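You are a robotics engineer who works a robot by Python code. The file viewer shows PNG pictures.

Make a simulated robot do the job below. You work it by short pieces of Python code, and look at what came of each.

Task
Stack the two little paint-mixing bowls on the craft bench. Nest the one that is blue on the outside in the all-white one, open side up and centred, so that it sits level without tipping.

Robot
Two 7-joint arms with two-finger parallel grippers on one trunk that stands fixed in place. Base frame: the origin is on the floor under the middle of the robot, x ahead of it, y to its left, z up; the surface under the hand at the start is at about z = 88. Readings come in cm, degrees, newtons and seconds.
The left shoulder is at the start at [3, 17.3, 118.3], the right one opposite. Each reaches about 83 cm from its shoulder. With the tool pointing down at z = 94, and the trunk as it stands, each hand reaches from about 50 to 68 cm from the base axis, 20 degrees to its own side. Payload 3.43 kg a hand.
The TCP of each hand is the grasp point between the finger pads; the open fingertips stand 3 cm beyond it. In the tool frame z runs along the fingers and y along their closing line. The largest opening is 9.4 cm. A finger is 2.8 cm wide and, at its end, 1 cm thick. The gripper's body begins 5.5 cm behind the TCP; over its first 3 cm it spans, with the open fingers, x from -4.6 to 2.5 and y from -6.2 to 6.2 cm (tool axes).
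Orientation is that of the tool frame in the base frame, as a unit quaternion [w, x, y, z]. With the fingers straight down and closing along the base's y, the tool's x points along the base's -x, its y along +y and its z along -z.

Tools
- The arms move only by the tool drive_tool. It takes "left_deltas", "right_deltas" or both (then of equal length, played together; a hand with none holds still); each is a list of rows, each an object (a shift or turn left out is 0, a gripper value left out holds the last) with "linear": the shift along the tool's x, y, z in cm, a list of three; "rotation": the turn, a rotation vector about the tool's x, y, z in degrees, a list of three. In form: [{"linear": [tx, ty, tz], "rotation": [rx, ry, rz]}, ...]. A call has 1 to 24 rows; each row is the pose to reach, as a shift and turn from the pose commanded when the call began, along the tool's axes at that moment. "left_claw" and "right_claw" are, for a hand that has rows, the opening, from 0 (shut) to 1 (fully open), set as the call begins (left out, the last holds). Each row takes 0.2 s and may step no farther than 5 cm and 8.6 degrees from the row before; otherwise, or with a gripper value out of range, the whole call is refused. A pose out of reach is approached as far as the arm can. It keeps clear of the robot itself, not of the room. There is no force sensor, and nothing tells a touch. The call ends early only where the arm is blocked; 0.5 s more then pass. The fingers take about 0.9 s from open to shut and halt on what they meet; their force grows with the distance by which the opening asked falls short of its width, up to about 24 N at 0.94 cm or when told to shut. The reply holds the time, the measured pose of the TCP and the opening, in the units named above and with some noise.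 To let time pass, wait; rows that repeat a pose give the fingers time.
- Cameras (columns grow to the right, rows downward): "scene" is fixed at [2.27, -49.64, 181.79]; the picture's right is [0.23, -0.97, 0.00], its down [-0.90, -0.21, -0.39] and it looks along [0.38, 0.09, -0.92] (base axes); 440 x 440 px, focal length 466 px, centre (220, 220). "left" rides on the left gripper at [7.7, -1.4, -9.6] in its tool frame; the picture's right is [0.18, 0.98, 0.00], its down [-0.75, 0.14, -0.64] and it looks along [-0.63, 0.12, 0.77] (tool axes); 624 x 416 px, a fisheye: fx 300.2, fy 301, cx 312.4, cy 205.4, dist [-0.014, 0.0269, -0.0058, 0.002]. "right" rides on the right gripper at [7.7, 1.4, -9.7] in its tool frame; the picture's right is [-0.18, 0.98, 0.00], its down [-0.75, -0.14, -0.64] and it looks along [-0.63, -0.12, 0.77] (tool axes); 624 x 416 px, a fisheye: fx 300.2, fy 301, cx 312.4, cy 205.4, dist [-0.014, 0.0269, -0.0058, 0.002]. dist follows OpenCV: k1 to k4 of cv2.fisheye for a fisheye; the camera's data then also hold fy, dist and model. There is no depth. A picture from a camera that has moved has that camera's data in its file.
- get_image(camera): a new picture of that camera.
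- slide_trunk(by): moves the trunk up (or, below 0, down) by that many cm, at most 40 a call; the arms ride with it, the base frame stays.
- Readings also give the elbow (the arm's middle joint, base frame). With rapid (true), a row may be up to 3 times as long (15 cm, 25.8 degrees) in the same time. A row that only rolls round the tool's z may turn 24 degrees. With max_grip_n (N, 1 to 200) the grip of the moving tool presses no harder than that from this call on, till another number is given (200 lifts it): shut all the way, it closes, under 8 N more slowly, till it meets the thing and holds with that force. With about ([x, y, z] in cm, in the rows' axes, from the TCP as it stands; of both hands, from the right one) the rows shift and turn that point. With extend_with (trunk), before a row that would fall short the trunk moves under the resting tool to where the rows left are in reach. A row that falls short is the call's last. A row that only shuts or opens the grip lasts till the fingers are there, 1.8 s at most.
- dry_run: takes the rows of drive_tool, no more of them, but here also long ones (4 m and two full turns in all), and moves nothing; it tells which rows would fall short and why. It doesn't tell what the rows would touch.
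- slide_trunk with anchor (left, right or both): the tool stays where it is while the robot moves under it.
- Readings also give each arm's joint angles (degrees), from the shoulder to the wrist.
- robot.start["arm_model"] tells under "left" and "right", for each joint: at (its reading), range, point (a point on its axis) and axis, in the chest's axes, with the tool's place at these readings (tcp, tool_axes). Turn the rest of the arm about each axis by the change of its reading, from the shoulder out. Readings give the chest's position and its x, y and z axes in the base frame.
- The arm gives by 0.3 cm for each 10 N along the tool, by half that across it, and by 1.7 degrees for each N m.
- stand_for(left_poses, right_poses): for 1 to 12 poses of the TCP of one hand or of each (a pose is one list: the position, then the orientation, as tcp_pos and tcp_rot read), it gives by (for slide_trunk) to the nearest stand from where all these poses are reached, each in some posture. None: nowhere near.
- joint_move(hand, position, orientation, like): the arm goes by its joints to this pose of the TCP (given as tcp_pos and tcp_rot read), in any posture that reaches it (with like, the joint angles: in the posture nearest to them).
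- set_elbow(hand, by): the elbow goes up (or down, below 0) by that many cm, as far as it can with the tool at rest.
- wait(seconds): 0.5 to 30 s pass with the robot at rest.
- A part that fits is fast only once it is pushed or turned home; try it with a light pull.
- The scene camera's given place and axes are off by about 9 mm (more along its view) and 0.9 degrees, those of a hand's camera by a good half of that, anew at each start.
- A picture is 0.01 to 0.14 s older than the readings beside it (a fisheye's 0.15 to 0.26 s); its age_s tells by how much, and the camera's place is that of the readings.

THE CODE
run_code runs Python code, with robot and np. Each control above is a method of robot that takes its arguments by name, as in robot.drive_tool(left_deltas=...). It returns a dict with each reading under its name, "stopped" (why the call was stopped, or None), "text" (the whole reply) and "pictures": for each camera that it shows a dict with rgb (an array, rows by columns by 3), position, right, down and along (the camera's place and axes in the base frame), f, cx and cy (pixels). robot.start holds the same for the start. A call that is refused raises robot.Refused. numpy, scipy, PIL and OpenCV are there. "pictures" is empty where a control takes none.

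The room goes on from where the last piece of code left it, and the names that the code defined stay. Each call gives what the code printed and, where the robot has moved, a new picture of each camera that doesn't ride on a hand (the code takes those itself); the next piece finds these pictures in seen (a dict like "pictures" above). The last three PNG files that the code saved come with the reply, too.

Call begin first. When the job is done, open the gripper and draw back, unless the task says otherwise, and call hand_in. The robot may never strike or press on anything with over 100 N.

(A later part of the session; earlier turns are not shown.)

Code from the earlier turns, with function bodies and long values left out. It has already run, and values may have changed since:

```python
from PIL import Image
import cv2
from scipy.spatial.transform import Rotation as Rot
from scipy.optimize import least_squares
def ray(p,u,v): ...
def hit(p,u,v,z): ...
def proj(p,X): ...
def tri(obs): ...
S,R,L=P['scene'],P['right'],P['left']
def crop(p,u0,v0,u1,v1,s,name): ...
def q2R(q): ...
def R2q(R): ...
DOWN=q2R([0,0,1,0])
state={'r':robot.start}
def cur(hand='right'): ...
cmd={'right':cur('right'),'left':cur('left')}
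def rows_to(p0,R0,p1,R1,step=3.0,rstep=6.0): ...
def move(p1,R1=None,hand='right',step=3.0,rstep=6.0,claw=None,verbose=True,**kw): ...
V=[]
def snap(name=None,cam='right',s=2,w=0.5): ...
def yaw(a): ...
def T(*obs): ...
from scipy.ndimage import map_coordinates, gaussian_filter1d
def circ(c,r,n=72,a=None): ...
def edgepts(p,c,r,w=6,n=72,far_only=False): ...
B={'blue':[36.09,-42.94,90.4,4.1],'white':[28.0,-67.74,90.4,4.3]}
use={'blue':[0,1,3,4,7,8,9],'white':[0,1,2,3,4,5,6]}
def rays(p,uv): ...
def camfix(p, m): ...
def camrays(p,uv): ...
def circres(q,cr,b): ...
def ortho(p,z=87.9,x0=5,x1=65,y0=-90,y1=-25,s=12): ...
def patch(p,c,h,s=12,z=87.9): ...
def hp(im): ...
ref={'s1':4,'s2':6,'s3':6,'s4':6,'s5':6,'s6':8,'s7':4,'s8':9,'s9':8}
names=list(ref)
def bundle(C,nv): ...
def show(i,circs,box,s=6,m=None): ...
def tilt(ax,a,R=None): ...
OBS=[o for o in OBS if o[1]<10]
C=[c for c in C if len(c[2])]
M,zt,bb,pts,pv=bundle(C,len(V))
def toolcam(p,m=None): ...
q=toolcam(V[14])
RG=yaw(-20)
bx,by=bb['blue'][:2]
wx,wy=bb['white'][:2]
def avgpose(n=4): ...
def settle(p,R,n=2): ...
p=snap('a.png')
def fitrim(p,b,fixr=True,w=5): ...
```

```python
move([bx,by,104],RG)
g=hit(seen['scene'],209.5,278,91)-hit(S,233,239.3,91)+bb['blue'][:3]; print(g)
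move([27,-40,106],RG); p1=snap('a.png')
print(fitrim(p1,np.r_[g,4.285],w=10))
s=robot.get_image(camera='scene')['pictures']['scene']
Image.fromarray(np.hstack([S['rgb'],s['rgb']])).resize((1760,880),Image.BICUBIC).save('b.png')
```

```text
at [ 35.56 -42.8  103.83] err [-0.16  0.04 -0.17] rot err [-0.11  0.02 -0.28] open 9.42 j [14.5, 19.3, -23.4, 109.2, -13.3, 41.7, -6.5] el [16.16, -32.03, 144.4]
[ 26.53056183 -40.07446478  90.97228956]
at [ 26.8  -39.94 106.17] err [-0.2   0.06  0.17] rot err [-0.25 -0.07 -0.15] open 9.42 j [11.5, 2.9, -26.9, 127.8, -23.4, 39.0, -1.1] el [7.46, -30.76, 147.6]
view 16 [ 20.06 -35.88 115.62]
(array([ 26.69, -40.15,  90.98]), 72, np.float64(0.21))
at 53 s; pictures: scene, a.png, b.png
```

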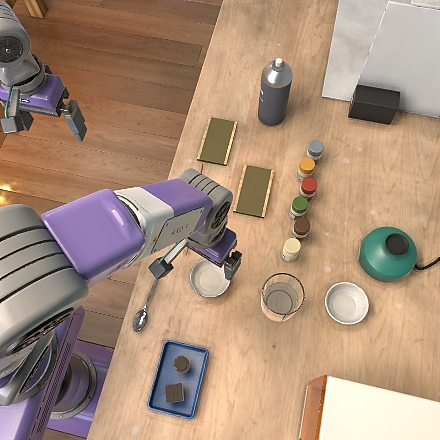

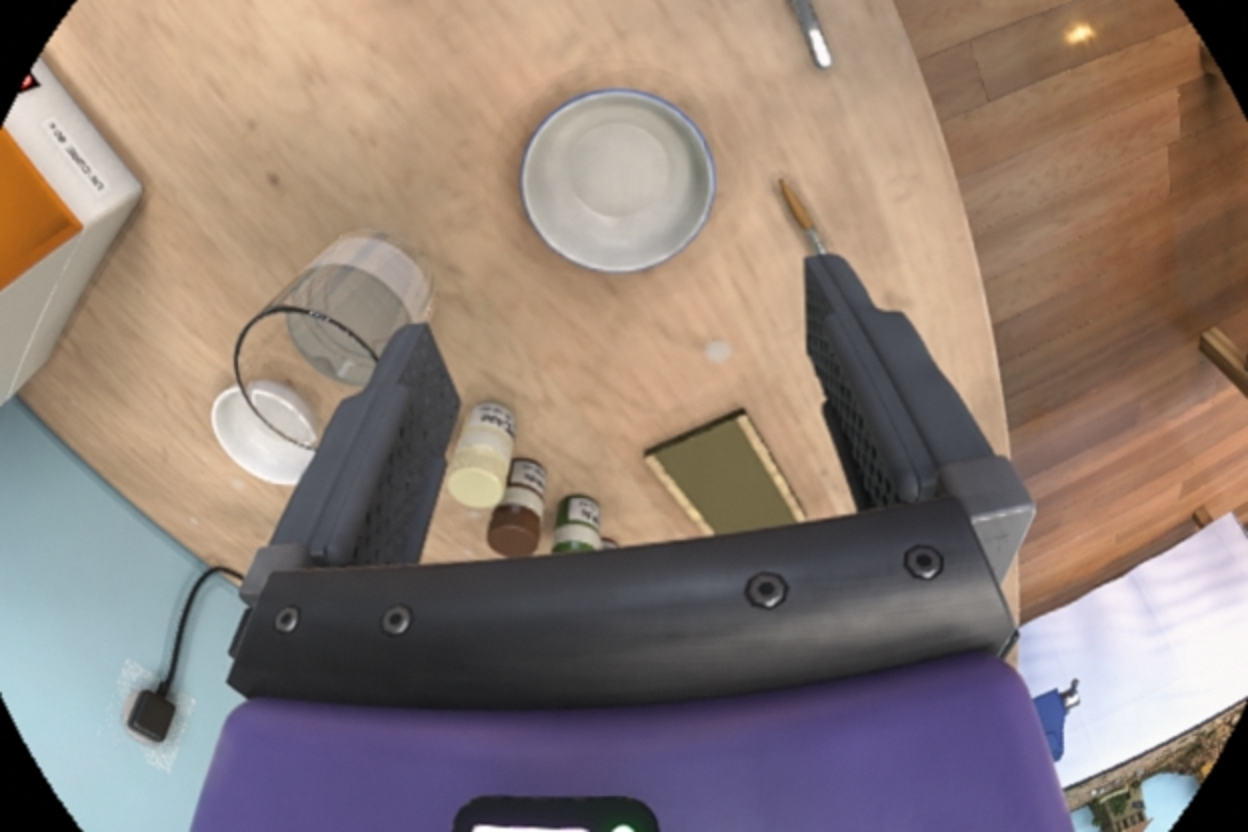

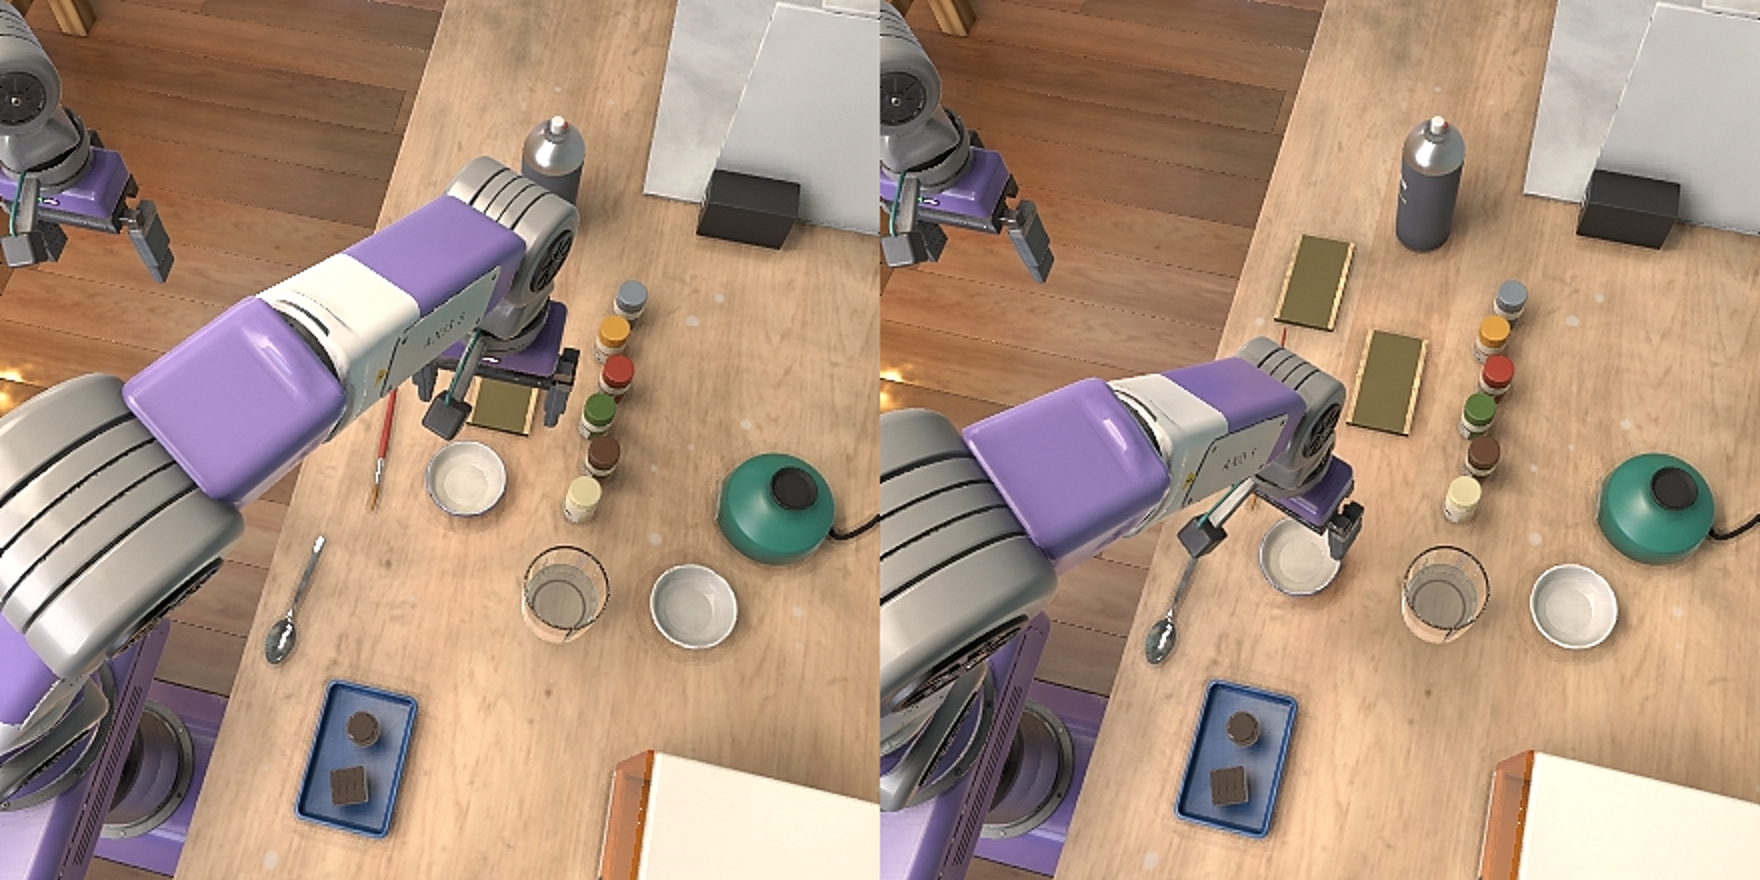

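```python
blue=np.array([26.69,-40.15,90.98,4.285]); bx,by=blue[:2]
print(robot.dry_run(right_deltas=rows_to(*cmd['right'],[bx,by,93.3],RG))['text'])
move([bx,by,100],RG,step=2); p=snap(); f=fitrim(p,blue); print(f)
if np.hypot(*(f[0][:2]-blue[:2]))<0.4 and f[1]>40:
    move([bx,by,95.5],RG,step=1.5); print(avgpose())
    p=snap('a.png'); print(fitrim(p,blue),fitrim(p,blue,False))
    Image.fromarray(show(len(V)-1,[blue],(180,70,450,290),4)).save('b.png')
```

```text
every row is in reach
at [ 26.54 -40.08  99.97] err [-0.15  0.07 -0.03] rot err [-0.34  0.06 -0.39] open 9.42 j [16.0, 13.0, -27.7, 129.8, -20.3, 26.2, -4.8] el [12.58, -31.99, 145.41]
view 17 [ 19.8  -36.03 109.51]
(array([ 26.61, -40.13,  90.94]), 72, np.float64(0.22))
at [ 26.63 -40.17  95.38] err [-0.06 -0.02 -0.12] rot err [-0.34  0.06 -0.39] open 9.42 j [20.4, 21.3, -26.0, 129.7, -18.0, 17.7, -6.8] el [16.02, -33.31, 143.15]
(array([ 26.62, -40.15,  95.41]), Rotation.from_matrix(array([[-0.93731655,  0.34847748, -0.00106243],
                            [ 0.34847748,  0.93729854, -0.0059064 ],
                            [-0.00106243, -0.0059064 , -0.99998199]])))
view 18 [ 19.94 -36.03 104.98]
(array([ 26.79, -40.19,  90.88]), 66, np.float64(0.38)) (array([ 26.74, -40.16,   4.25]), 66, np.float64(0.38))
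at 58 s; pictures: scene, a.png, b.png
```

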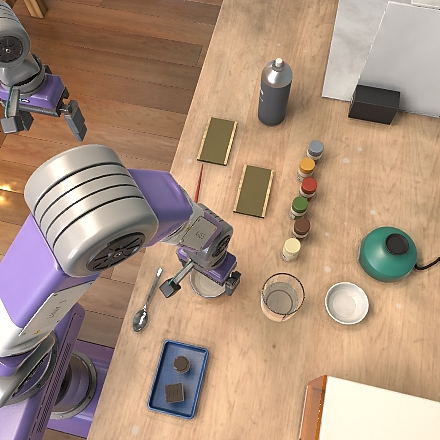

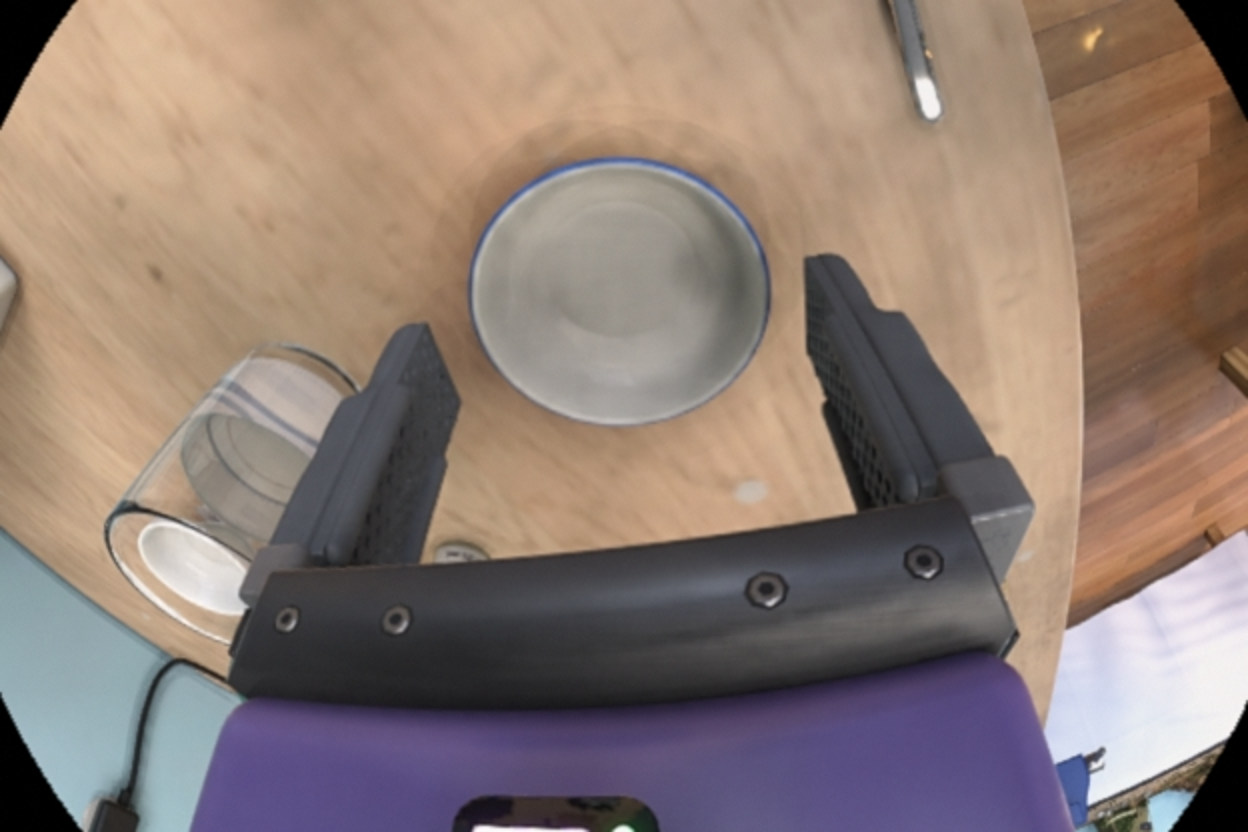

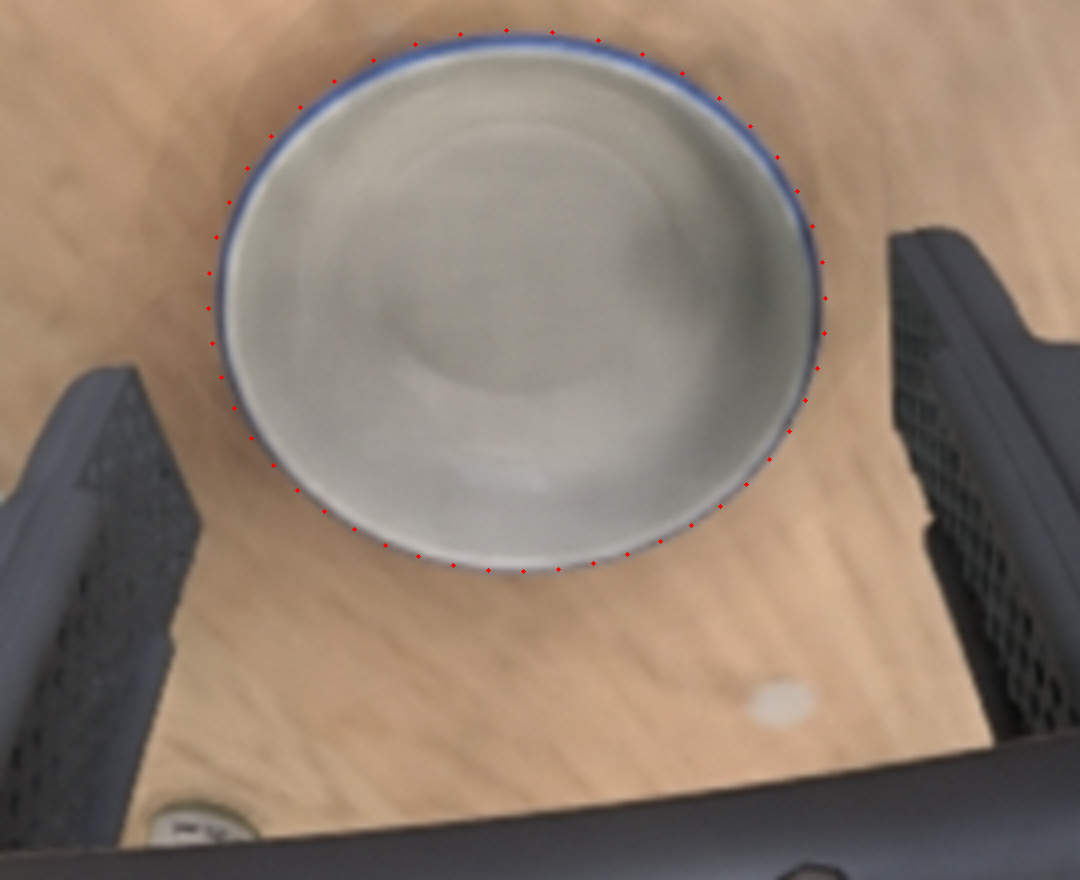

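```python
move([bx,by,93.35],RG,step=0.7); print(avgpose(2)[0])
p=snap('a.png'); 
Image.fromarray(show(len(V)-1,[blue],(180,70,450,290),4)).save('b.png')
```

```text
at [ 26.48 -40.28  93.27] err [-0.21 -0.13 -0.08] rot err [-0.34  0.06 -0.39] open 9.42 j [22.4, 25.4, -24.9, 129.1, -17.2, 14.0, -7.4] el [18.17, -34.28, 141.77]
[ 26.44 -40.28  93.29]
view 19 [ 19.89 -36.08 102.8 ]
at 61 s; pictures: scene, a.png, b.png
```

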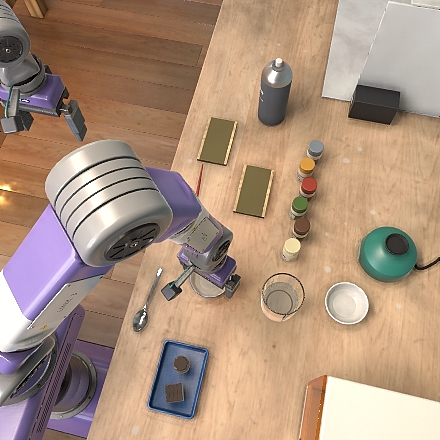

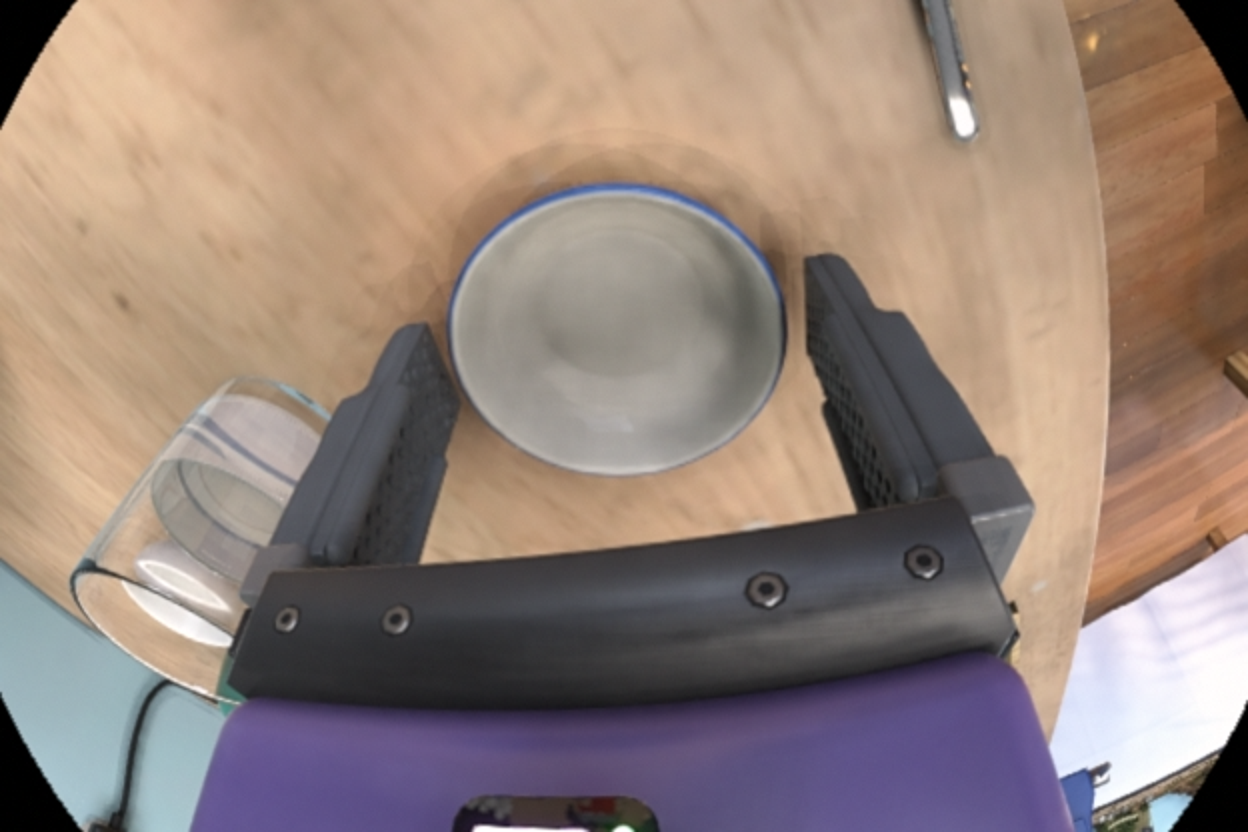

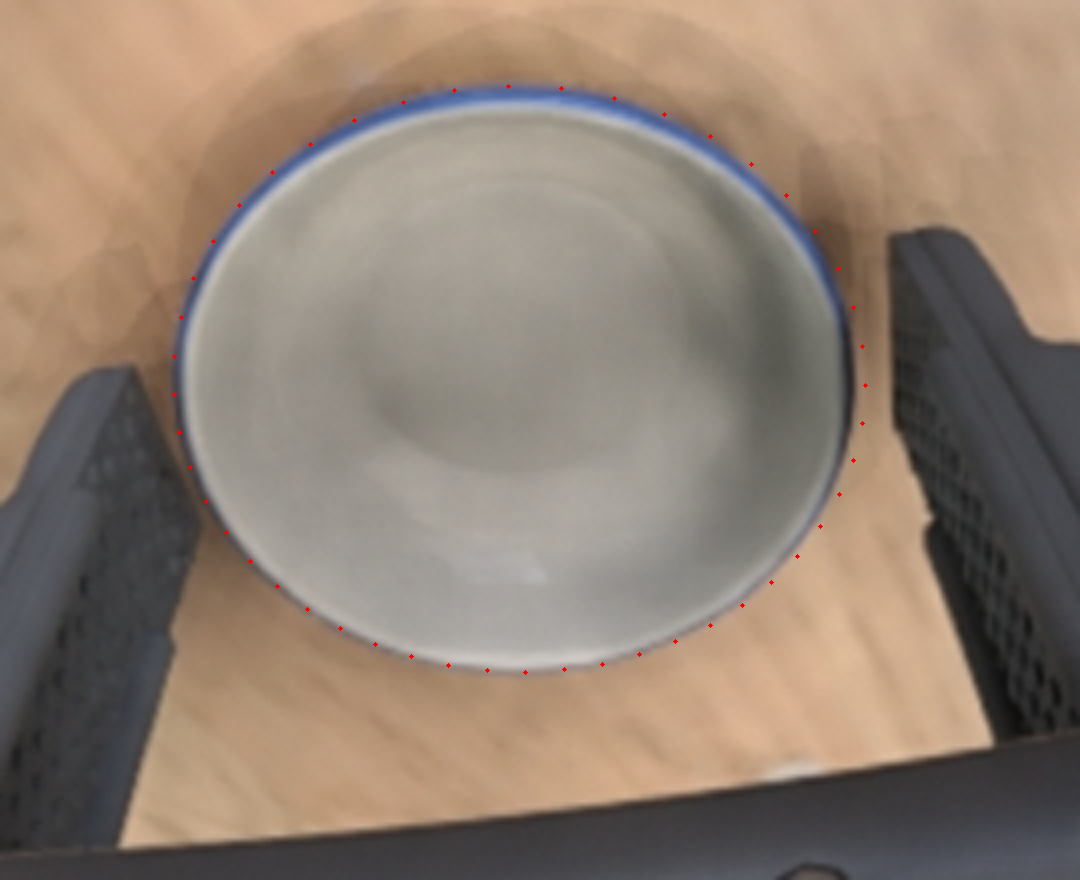

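```python
move([bx+0.15,by+0.05,93.35],RG)
r=robot.drive_tool(right_deltas=[{'linear':[0,0,0]}],right_claw=0,max_grip_n=10); state['r']=r; print(r['text'])
r=robot.wait(seconds=1); print(r['right_opening'],avgpose(2)[0])
p=snap('a.png'); gi=len(V)-1
Image.fromarray(show(len(V)-1,[blue],(180,70,450,290),4)).save('b.png')
```

```text
at [ 26.62 -40.04  93.26] err [-0.22  0.06 -0.09] rot err [-0.34  0.06 -0.39] open 9.42 j [22.2, 25.2, -25.0, 129.1, -17.2, 14.2, -7.3] el [17.9, -34.1, 141.73]
clock: 62.6
left_tcp_pos: [42.13, -7.86, 113.46]
left_tcp_rot: [0.0, 0.0, 1.0, 0.0]
left_opening: 9.39
left_joint angles: [-40.0, 40.5, -5.2, 89.2, -14.4, 63.1, 43.6]
left_elbow: [21.41, 10.82, 144.37]
right_tcp_pos: [26.66, -39.97, 93.31]
right_tcp_rot: [0.0, 0.177, 0.984, -0.003]
right_opening: 8.29
right_joint angles: [22.0, 25.2, -25.1, 129.2, -17.3, 14.1, -7.1]
right_elbow: [17.69, -34.08, 141.82]
right joints allow a turn about the tool's z of: [260.0, -210.0]
trunk travel left (down, up): [-30.0, 11.0]
chest position: [0.03, 0.04, 118.27]
chest axes: [[1.0, 0.0, 0.0], [0.0, 1.0, 0.0], [0.0, 0.0, 1.0]]
8.29 [ 26.66 -40.01  93.31]
view 20 [ 19.98 -36.01 102.93]
at 65 s; pictures: scene, a.png, b.png
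```

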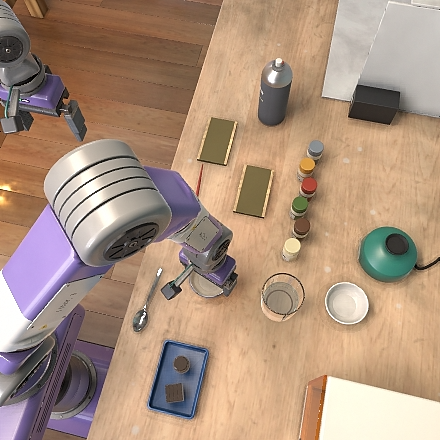

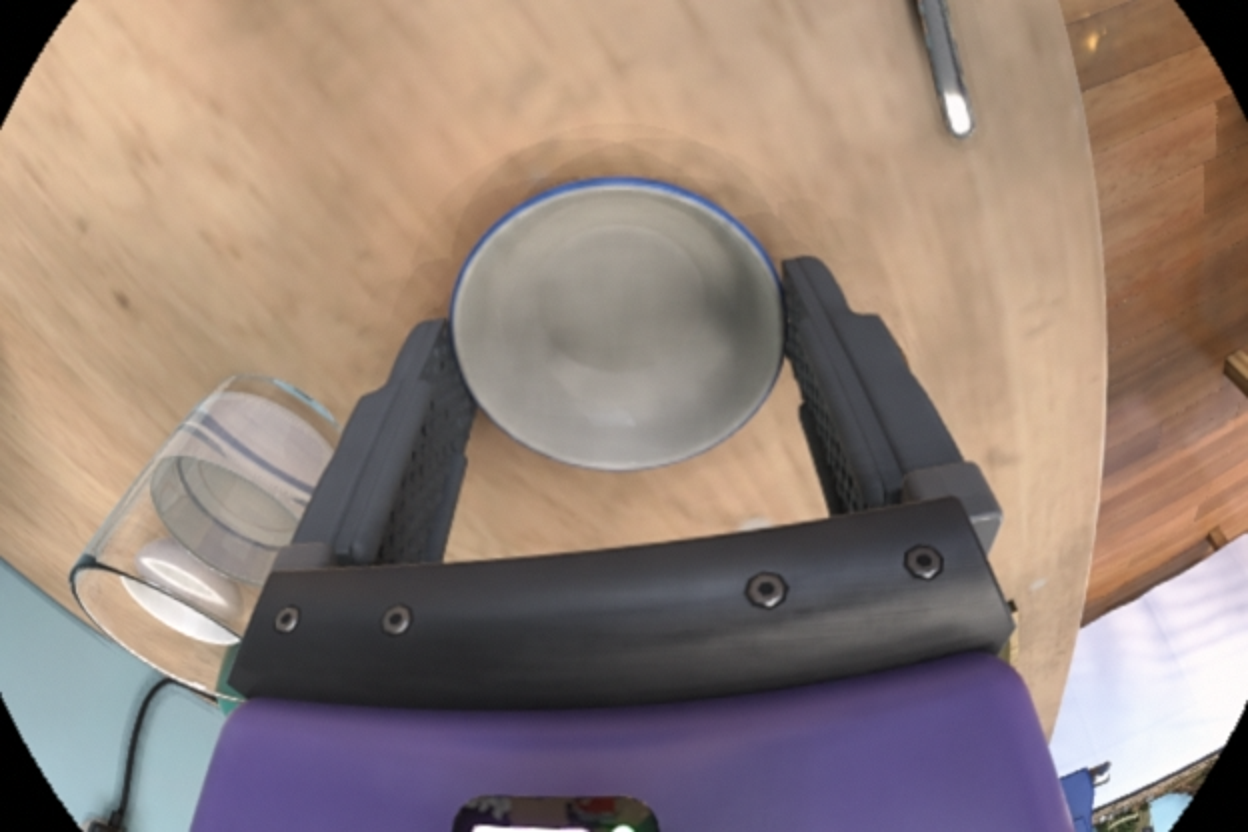

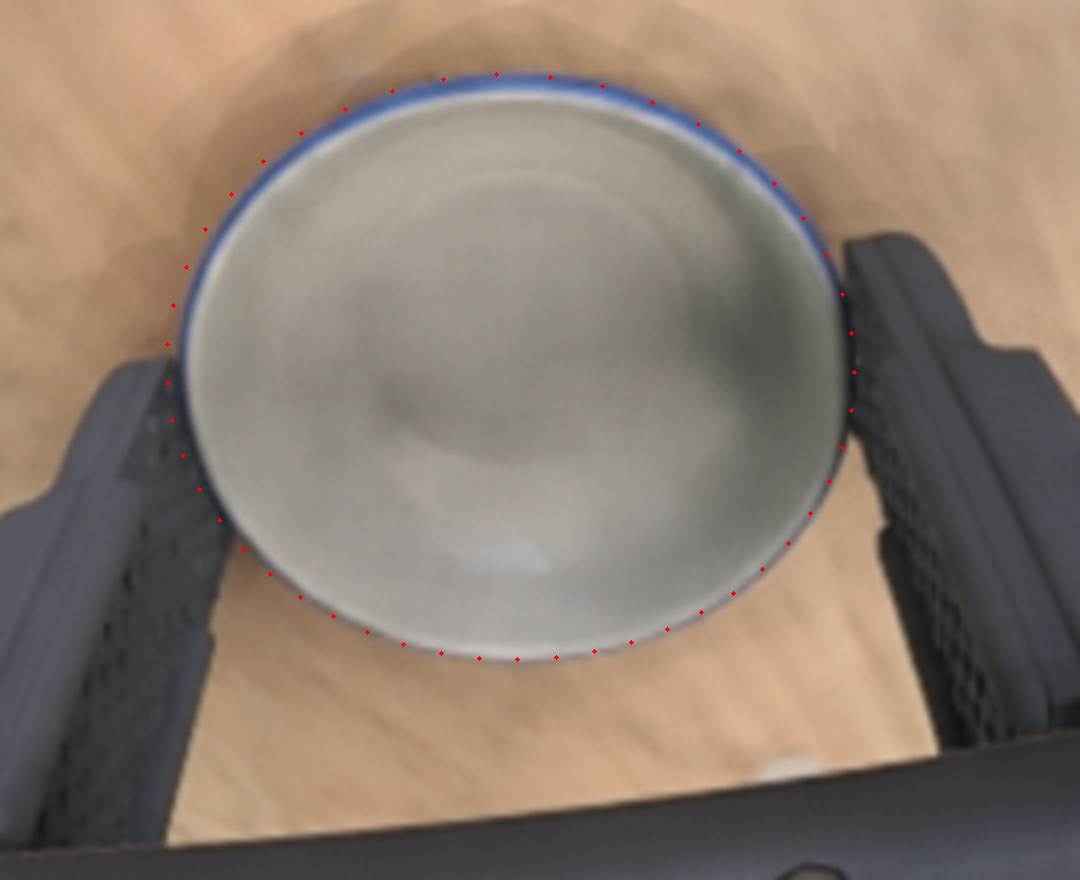

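```python
move([bx+0.15,by+0.05,94.9],RG,step=0.5); print(avgpose(3)[0],state['r']['right_opening'])
p=snap('a.png')
def inhand(p):
    q=toolcam(p); q=dict(q)
    # flip the tool frame so that z is up
    F=np.diag([-1,1,-1.])
    for k in('right','down','along','position'): q[k]=F@q[k]
    b=np.array([0,0,-2.35,4.25]); e=edgepts(q,b[:3],b[3],w=7); c=camrays(p,e)
    s=least_squares(lambda x:circres(q,c,np.r_[x,4.25]),b[:3],loss='soft_l1'); return s.x.round(2),len(e),np.abs(s.fun).mean().round(2)
print(inhand(V[gi]),inhand(p))
Image.fromarray(np.hstack([show(i,[],(200,70,420,260),4) for i in (gi,len(V)-1)])).save('b.png')
```

```text
at [ 26.61 -40.06  94.93] err [-0.23  0.04  0.03] rot err [-0.32  0.17 -0.39] open 8.29 j [20.4, 22.3, -26.1, 129.8, -17.9, 16.6, -6.7] el [16.62, -33.53, 143.19]
[ 26.63 -40.05  94.91] 8.29
view 21 [ 19.81 -35.97 104.33]
(array([ 0.07, -0.01, -2.22]), 47, np.float64(0.36)) (array([-0.1 ,  0.02, -2.46]), 45, np.float64(0.34))
at 68 s; pictures: scene, a.png, b.png
```

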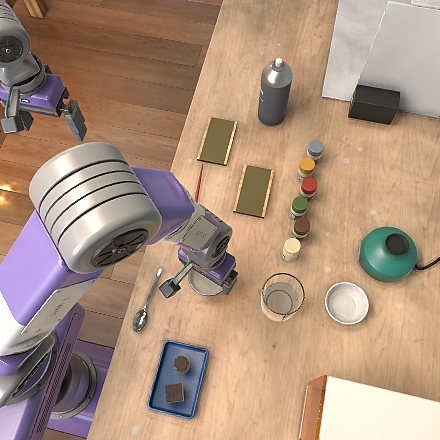

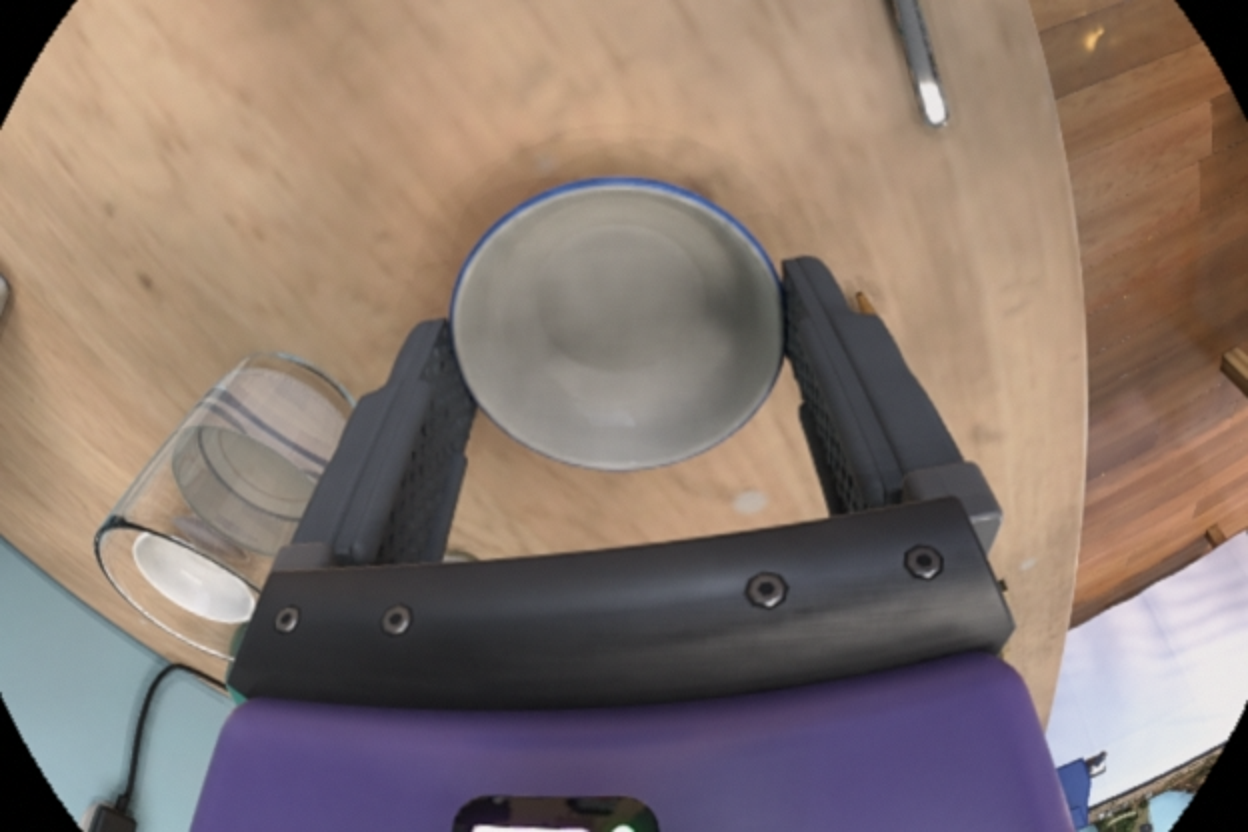

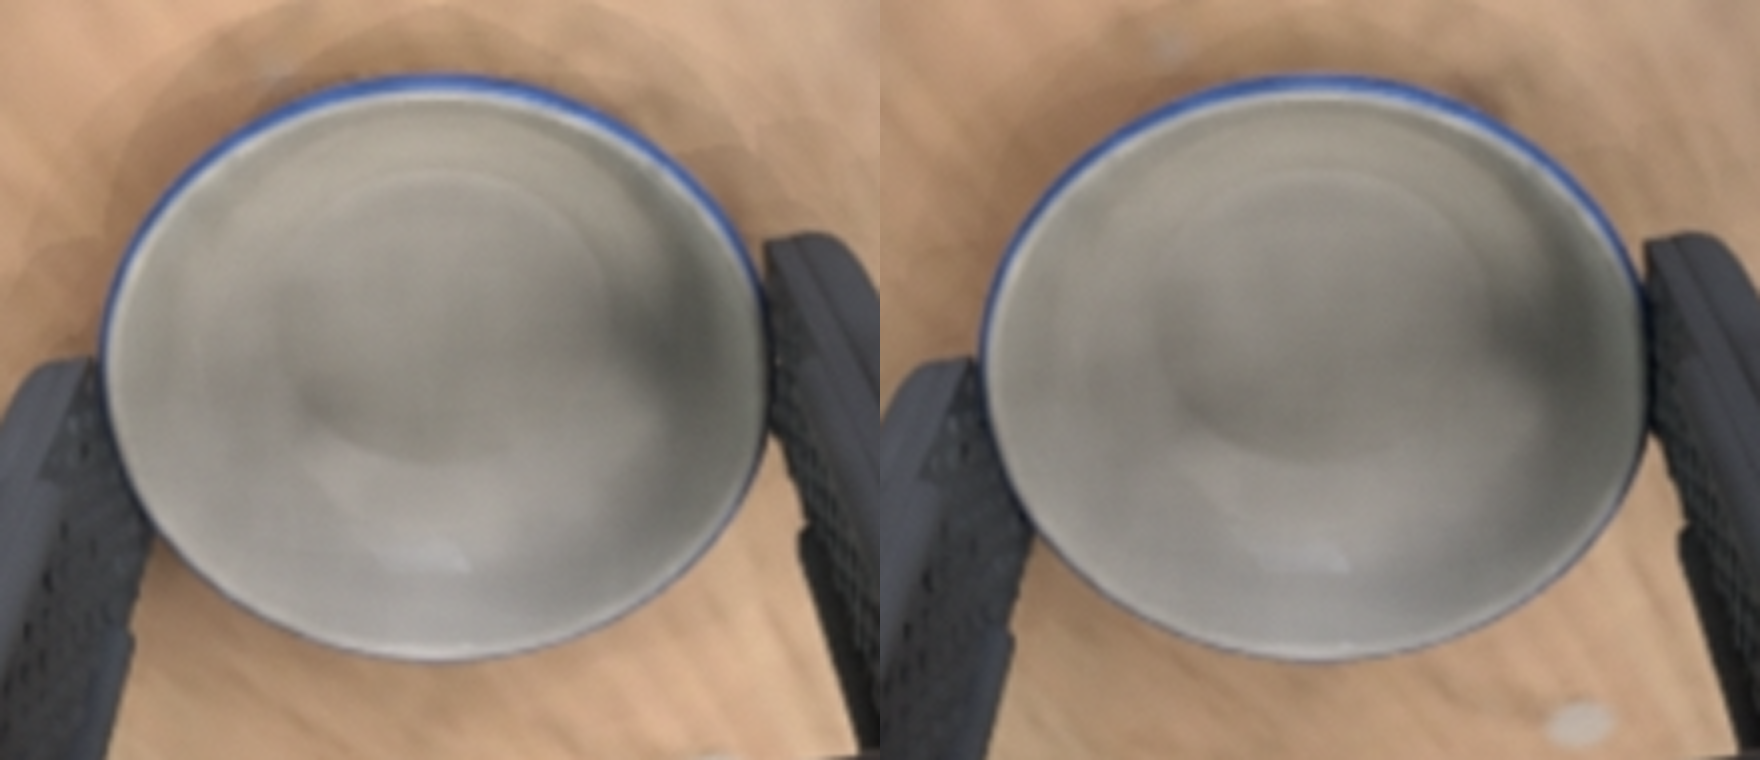

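```python
move([bx+1,by,107],RG,step=1.5)
move([35,-50,107],RG,step=1.5)
move([35,-61,107],RG,step=1.5)
move([wx+1.5,wy-0.5,107],RG,step=1.5)
p=snap('a.png',w=1); print(fitrim(p,bb['white'])); print(inhand(p))
Image.fromarray(show(len(V)-1,[bb['white']],(200,0,420,260),4)).save('b.png')
```

```text
at [ 27.52 -40.09 106.99] err [-0.17  0.06 -0.01] rot err [-0.34  0.06 -0.39] open 8.29 j [10.4, 2.9, -26.9, 125.7, -22.6, 41.5, -1.1] el [7.59, -30.53, 147.46]
at [ 34.76 -49.98 107.09] err [-0.24  0.02  0.09] rot err [-0.21  0.15 -0.39] open 8.29 j [20.7, 20.2, -25.6, 96.8, -7.7, 51.0, -19.4] el [15.74, -33.37, 143.53]
at [ 34.7  -60.89 106.92] err [-0.3   0.11 -0.08] rot err [-0.34  0.06 -0.39] open 8.29 j [35.8, 32.1, -23.4, 70.9, 0.5, 62.5, -34.0] el [18.47, -37.89, 138.18]
at [ 28.75 -68.17 106.87] err [-0.22 -0.02 -0.13] rot err [-0.34  0.06 -0.39] open 8.29 j [48.6, 36.5, -22.0, 58.4, 4.6, 68.7, -45.2] el [16.33, -41.53, 135.11]
view 22 [ 22.04 -64.12 116.51]
(array([ 27.57, -67.76,  90.88]), 47, np.float64(0.17))
(array([-0.01, -0.03, -2.24]), 36, np.float64(0.75))
at 78 s; pictures: scene, a.png, b.png
```

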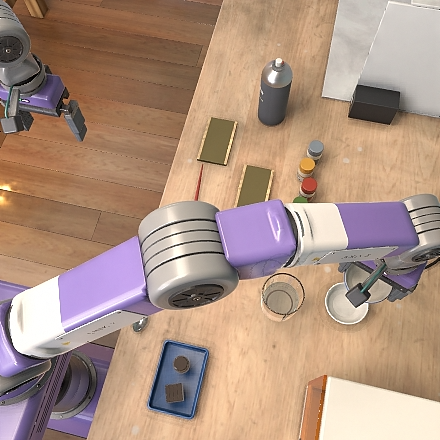

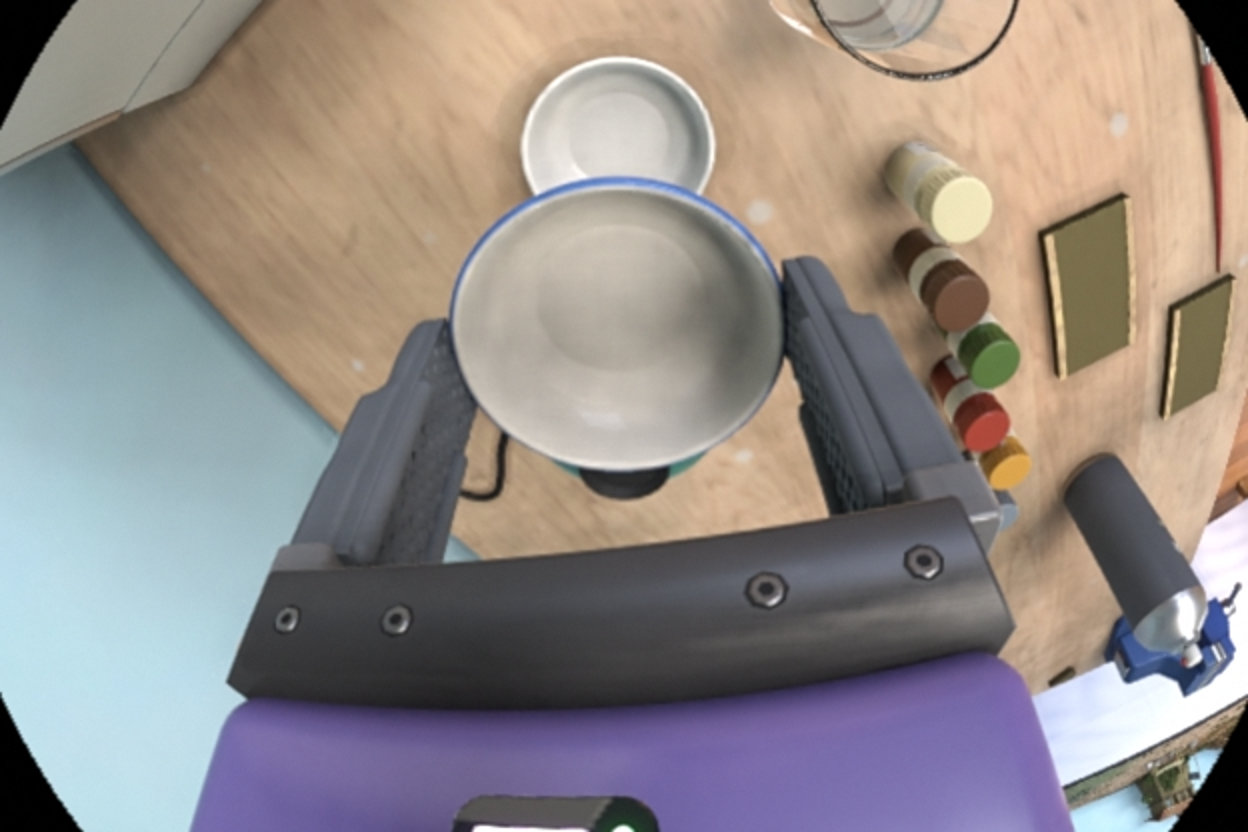

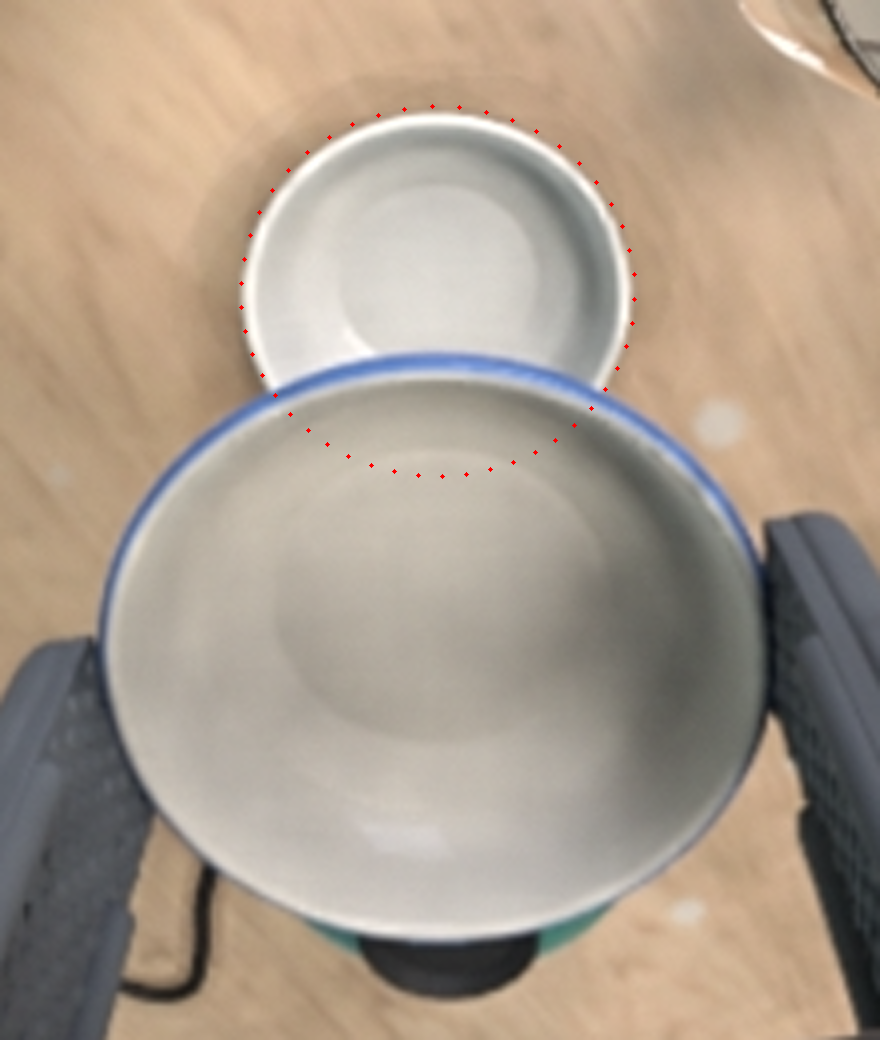

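```python
W=np.array([27.5,-67.7])
move([W[0]+.2,W[1],101],RG,step=1.5); p=snap(); print(fitrim(p,bb['white'],False))
move([W[0]+.2,W[1],97.5],RG,step=1); print(avgpose(3)[0])
p=snap('a.png'); print(fitrim(p,bb['white'],False))
Image.fromarray(show(len(V)-1,[bb['white']],(200,30,420,260),4)).save('b.png')
```

```text
at [ 27.44 -67.81 100.97] err [-0.26 -0.11 -0.03] rot err [-0.32  0.17 -0.39] open 8.29 j [50.4, 38.9, -21.3, 65.4, 5.5, 59.1, -46.8] el [16.54, -42.23, 133.41]
view 23 [ 20.72 -63.68 110.5 ]
(array([ 27.51, -67.6 ,   4.22]), 35, np.float64(0.25))
at [ 27.53 -67.61  97.47] err [-0.17  0.09 -0.03] rot err [-0.34  0.06 -0.39] open 8.29 j [51.5, 42.2, -20.6, 65.8, 6.2, 55.4, -47.2] el [17.09, -43.26, 131.52]
[ 27.53       -67.62        97.48666667]
view 24 [ 20.65 -63.57 107.09]
(array([ 27.37, -67.49,   4.19]), 31, np.float64(0.69))
at 83 s; pictures: scene, a.png, b.png
```

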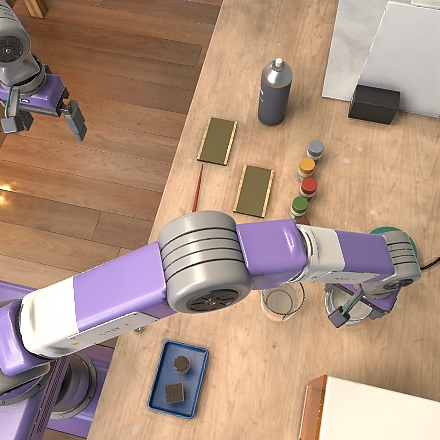

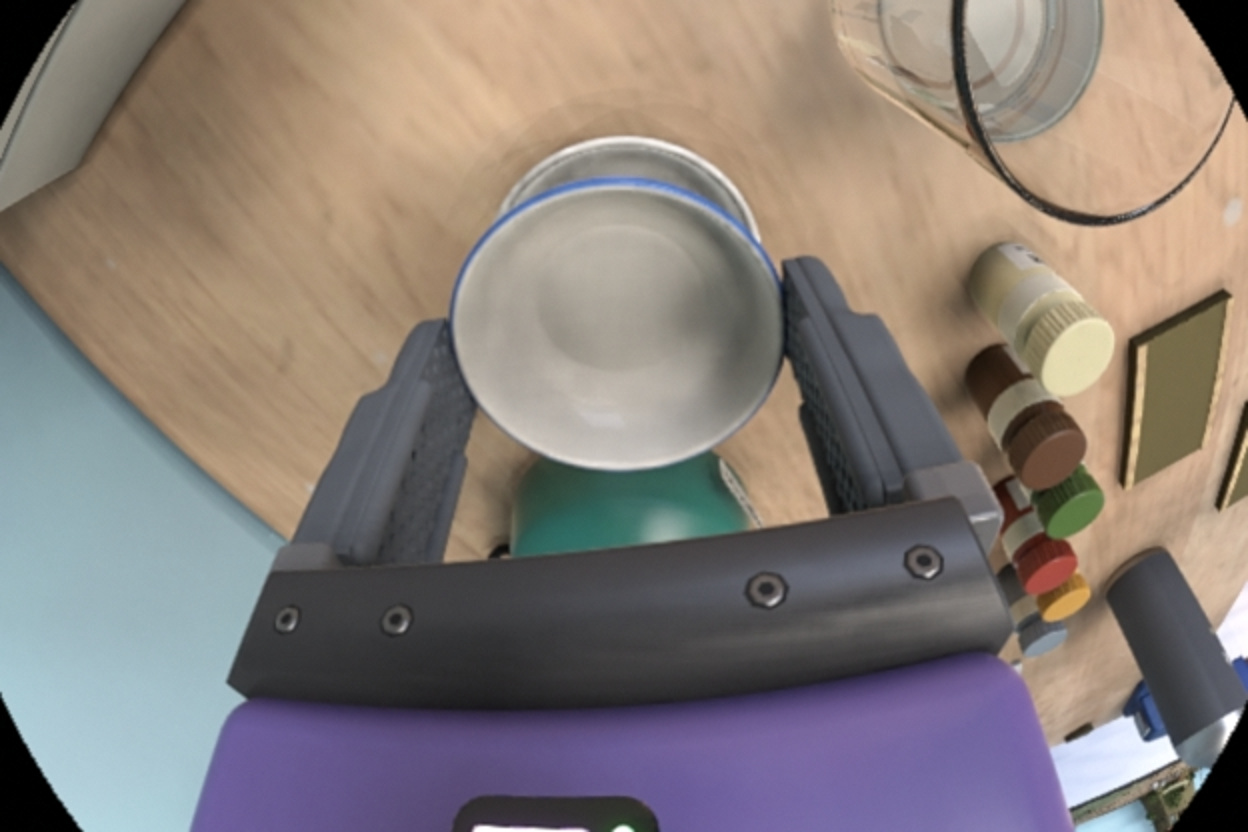

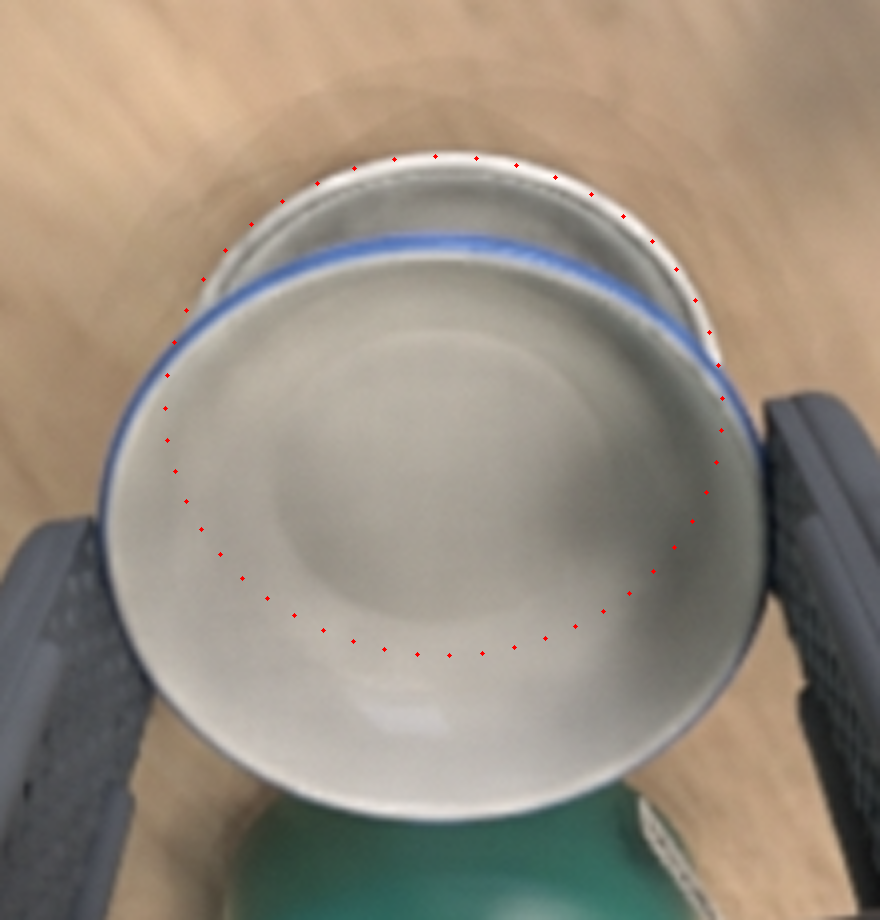

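```python
def rimv(p):
    im=p['rgb'].astype(float)[:,300:320].mean(1); g=im[:,2]-im[:,0]
    a=g[80:105]; w=np.clip(a-a.max()*0.4,0,None); near=80+(w*np.arange(25)).sum()/w.sum()
    l=im.sum(1); d=gaussian_filter1d(l,1,order=1)[222:245]; w=np.clip(-d+d.min()*0.5,0,None); far=222+(w*np.arange(23)).sum()/w.sum()
    return round(near,2),round(far,2)
print(rimv(V[-1]))
ims=[]
for z in [95.6,95.0,94.7]:
    move([W[0]+.15,W[1],z],RG,step=0.5); print(avgpose(2)[0]); p=snap(w=0); print(z,rimv(p)); ims.append(show(len(V)-1,[],(210,70,410,250),3))
Image.fromarray(np.hstack(ims)).save('b.png')
```

```text
(np.float64(90.17), np.float64(234.35))
at [ 27.43 -67.73  95.45] err [-0.22 -0.03 -0.15] rot err [-0.34  0.06 -0.39] open 8.29 j [52.2, 44.2, -20.2, 65.6, 6.6, 53.5, -47.4] el [17.16, -43.65, 130.9]
[ 27.44  -67.72   95.485]
view 25 [ 20.75 -63.73 105.23]
95.6 (np.float64(90.12), np.float64(234.56))
at [ 27.41 -67.61  95.01] err [-0.24  0.09  0.01] rot err [-0.34  0.06 -0.39] open 8.29 j [52.3, 44.6, -20.1, 65.9, 6.7, 52.8, -47.5] el [17.23, -43.64, 130.7]
[ 27.42  -67.61   95.015]
view 26 [ 20.7  -63.54 104.6 ]
95.0 (np.float64(90.14), np.float64(234.65))
at [ 27.35 -67.66  94.92] err [-0.3   0.04  0.22] rot err [-0.38 -0.17 -0.28] open 8.29 j [52.6, 44.9, -19.9, 65.3, 6.8, 53.0, -47.6] el [17.06, -43.67, 130.42]
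[ 27.35 -67.67  94.92]
view 27 [ 20.67 -63.58 104.58]
94.7 (np.float64(90.18), np.float64(234.4))
at 88 s; pictures: scene, b.png
```

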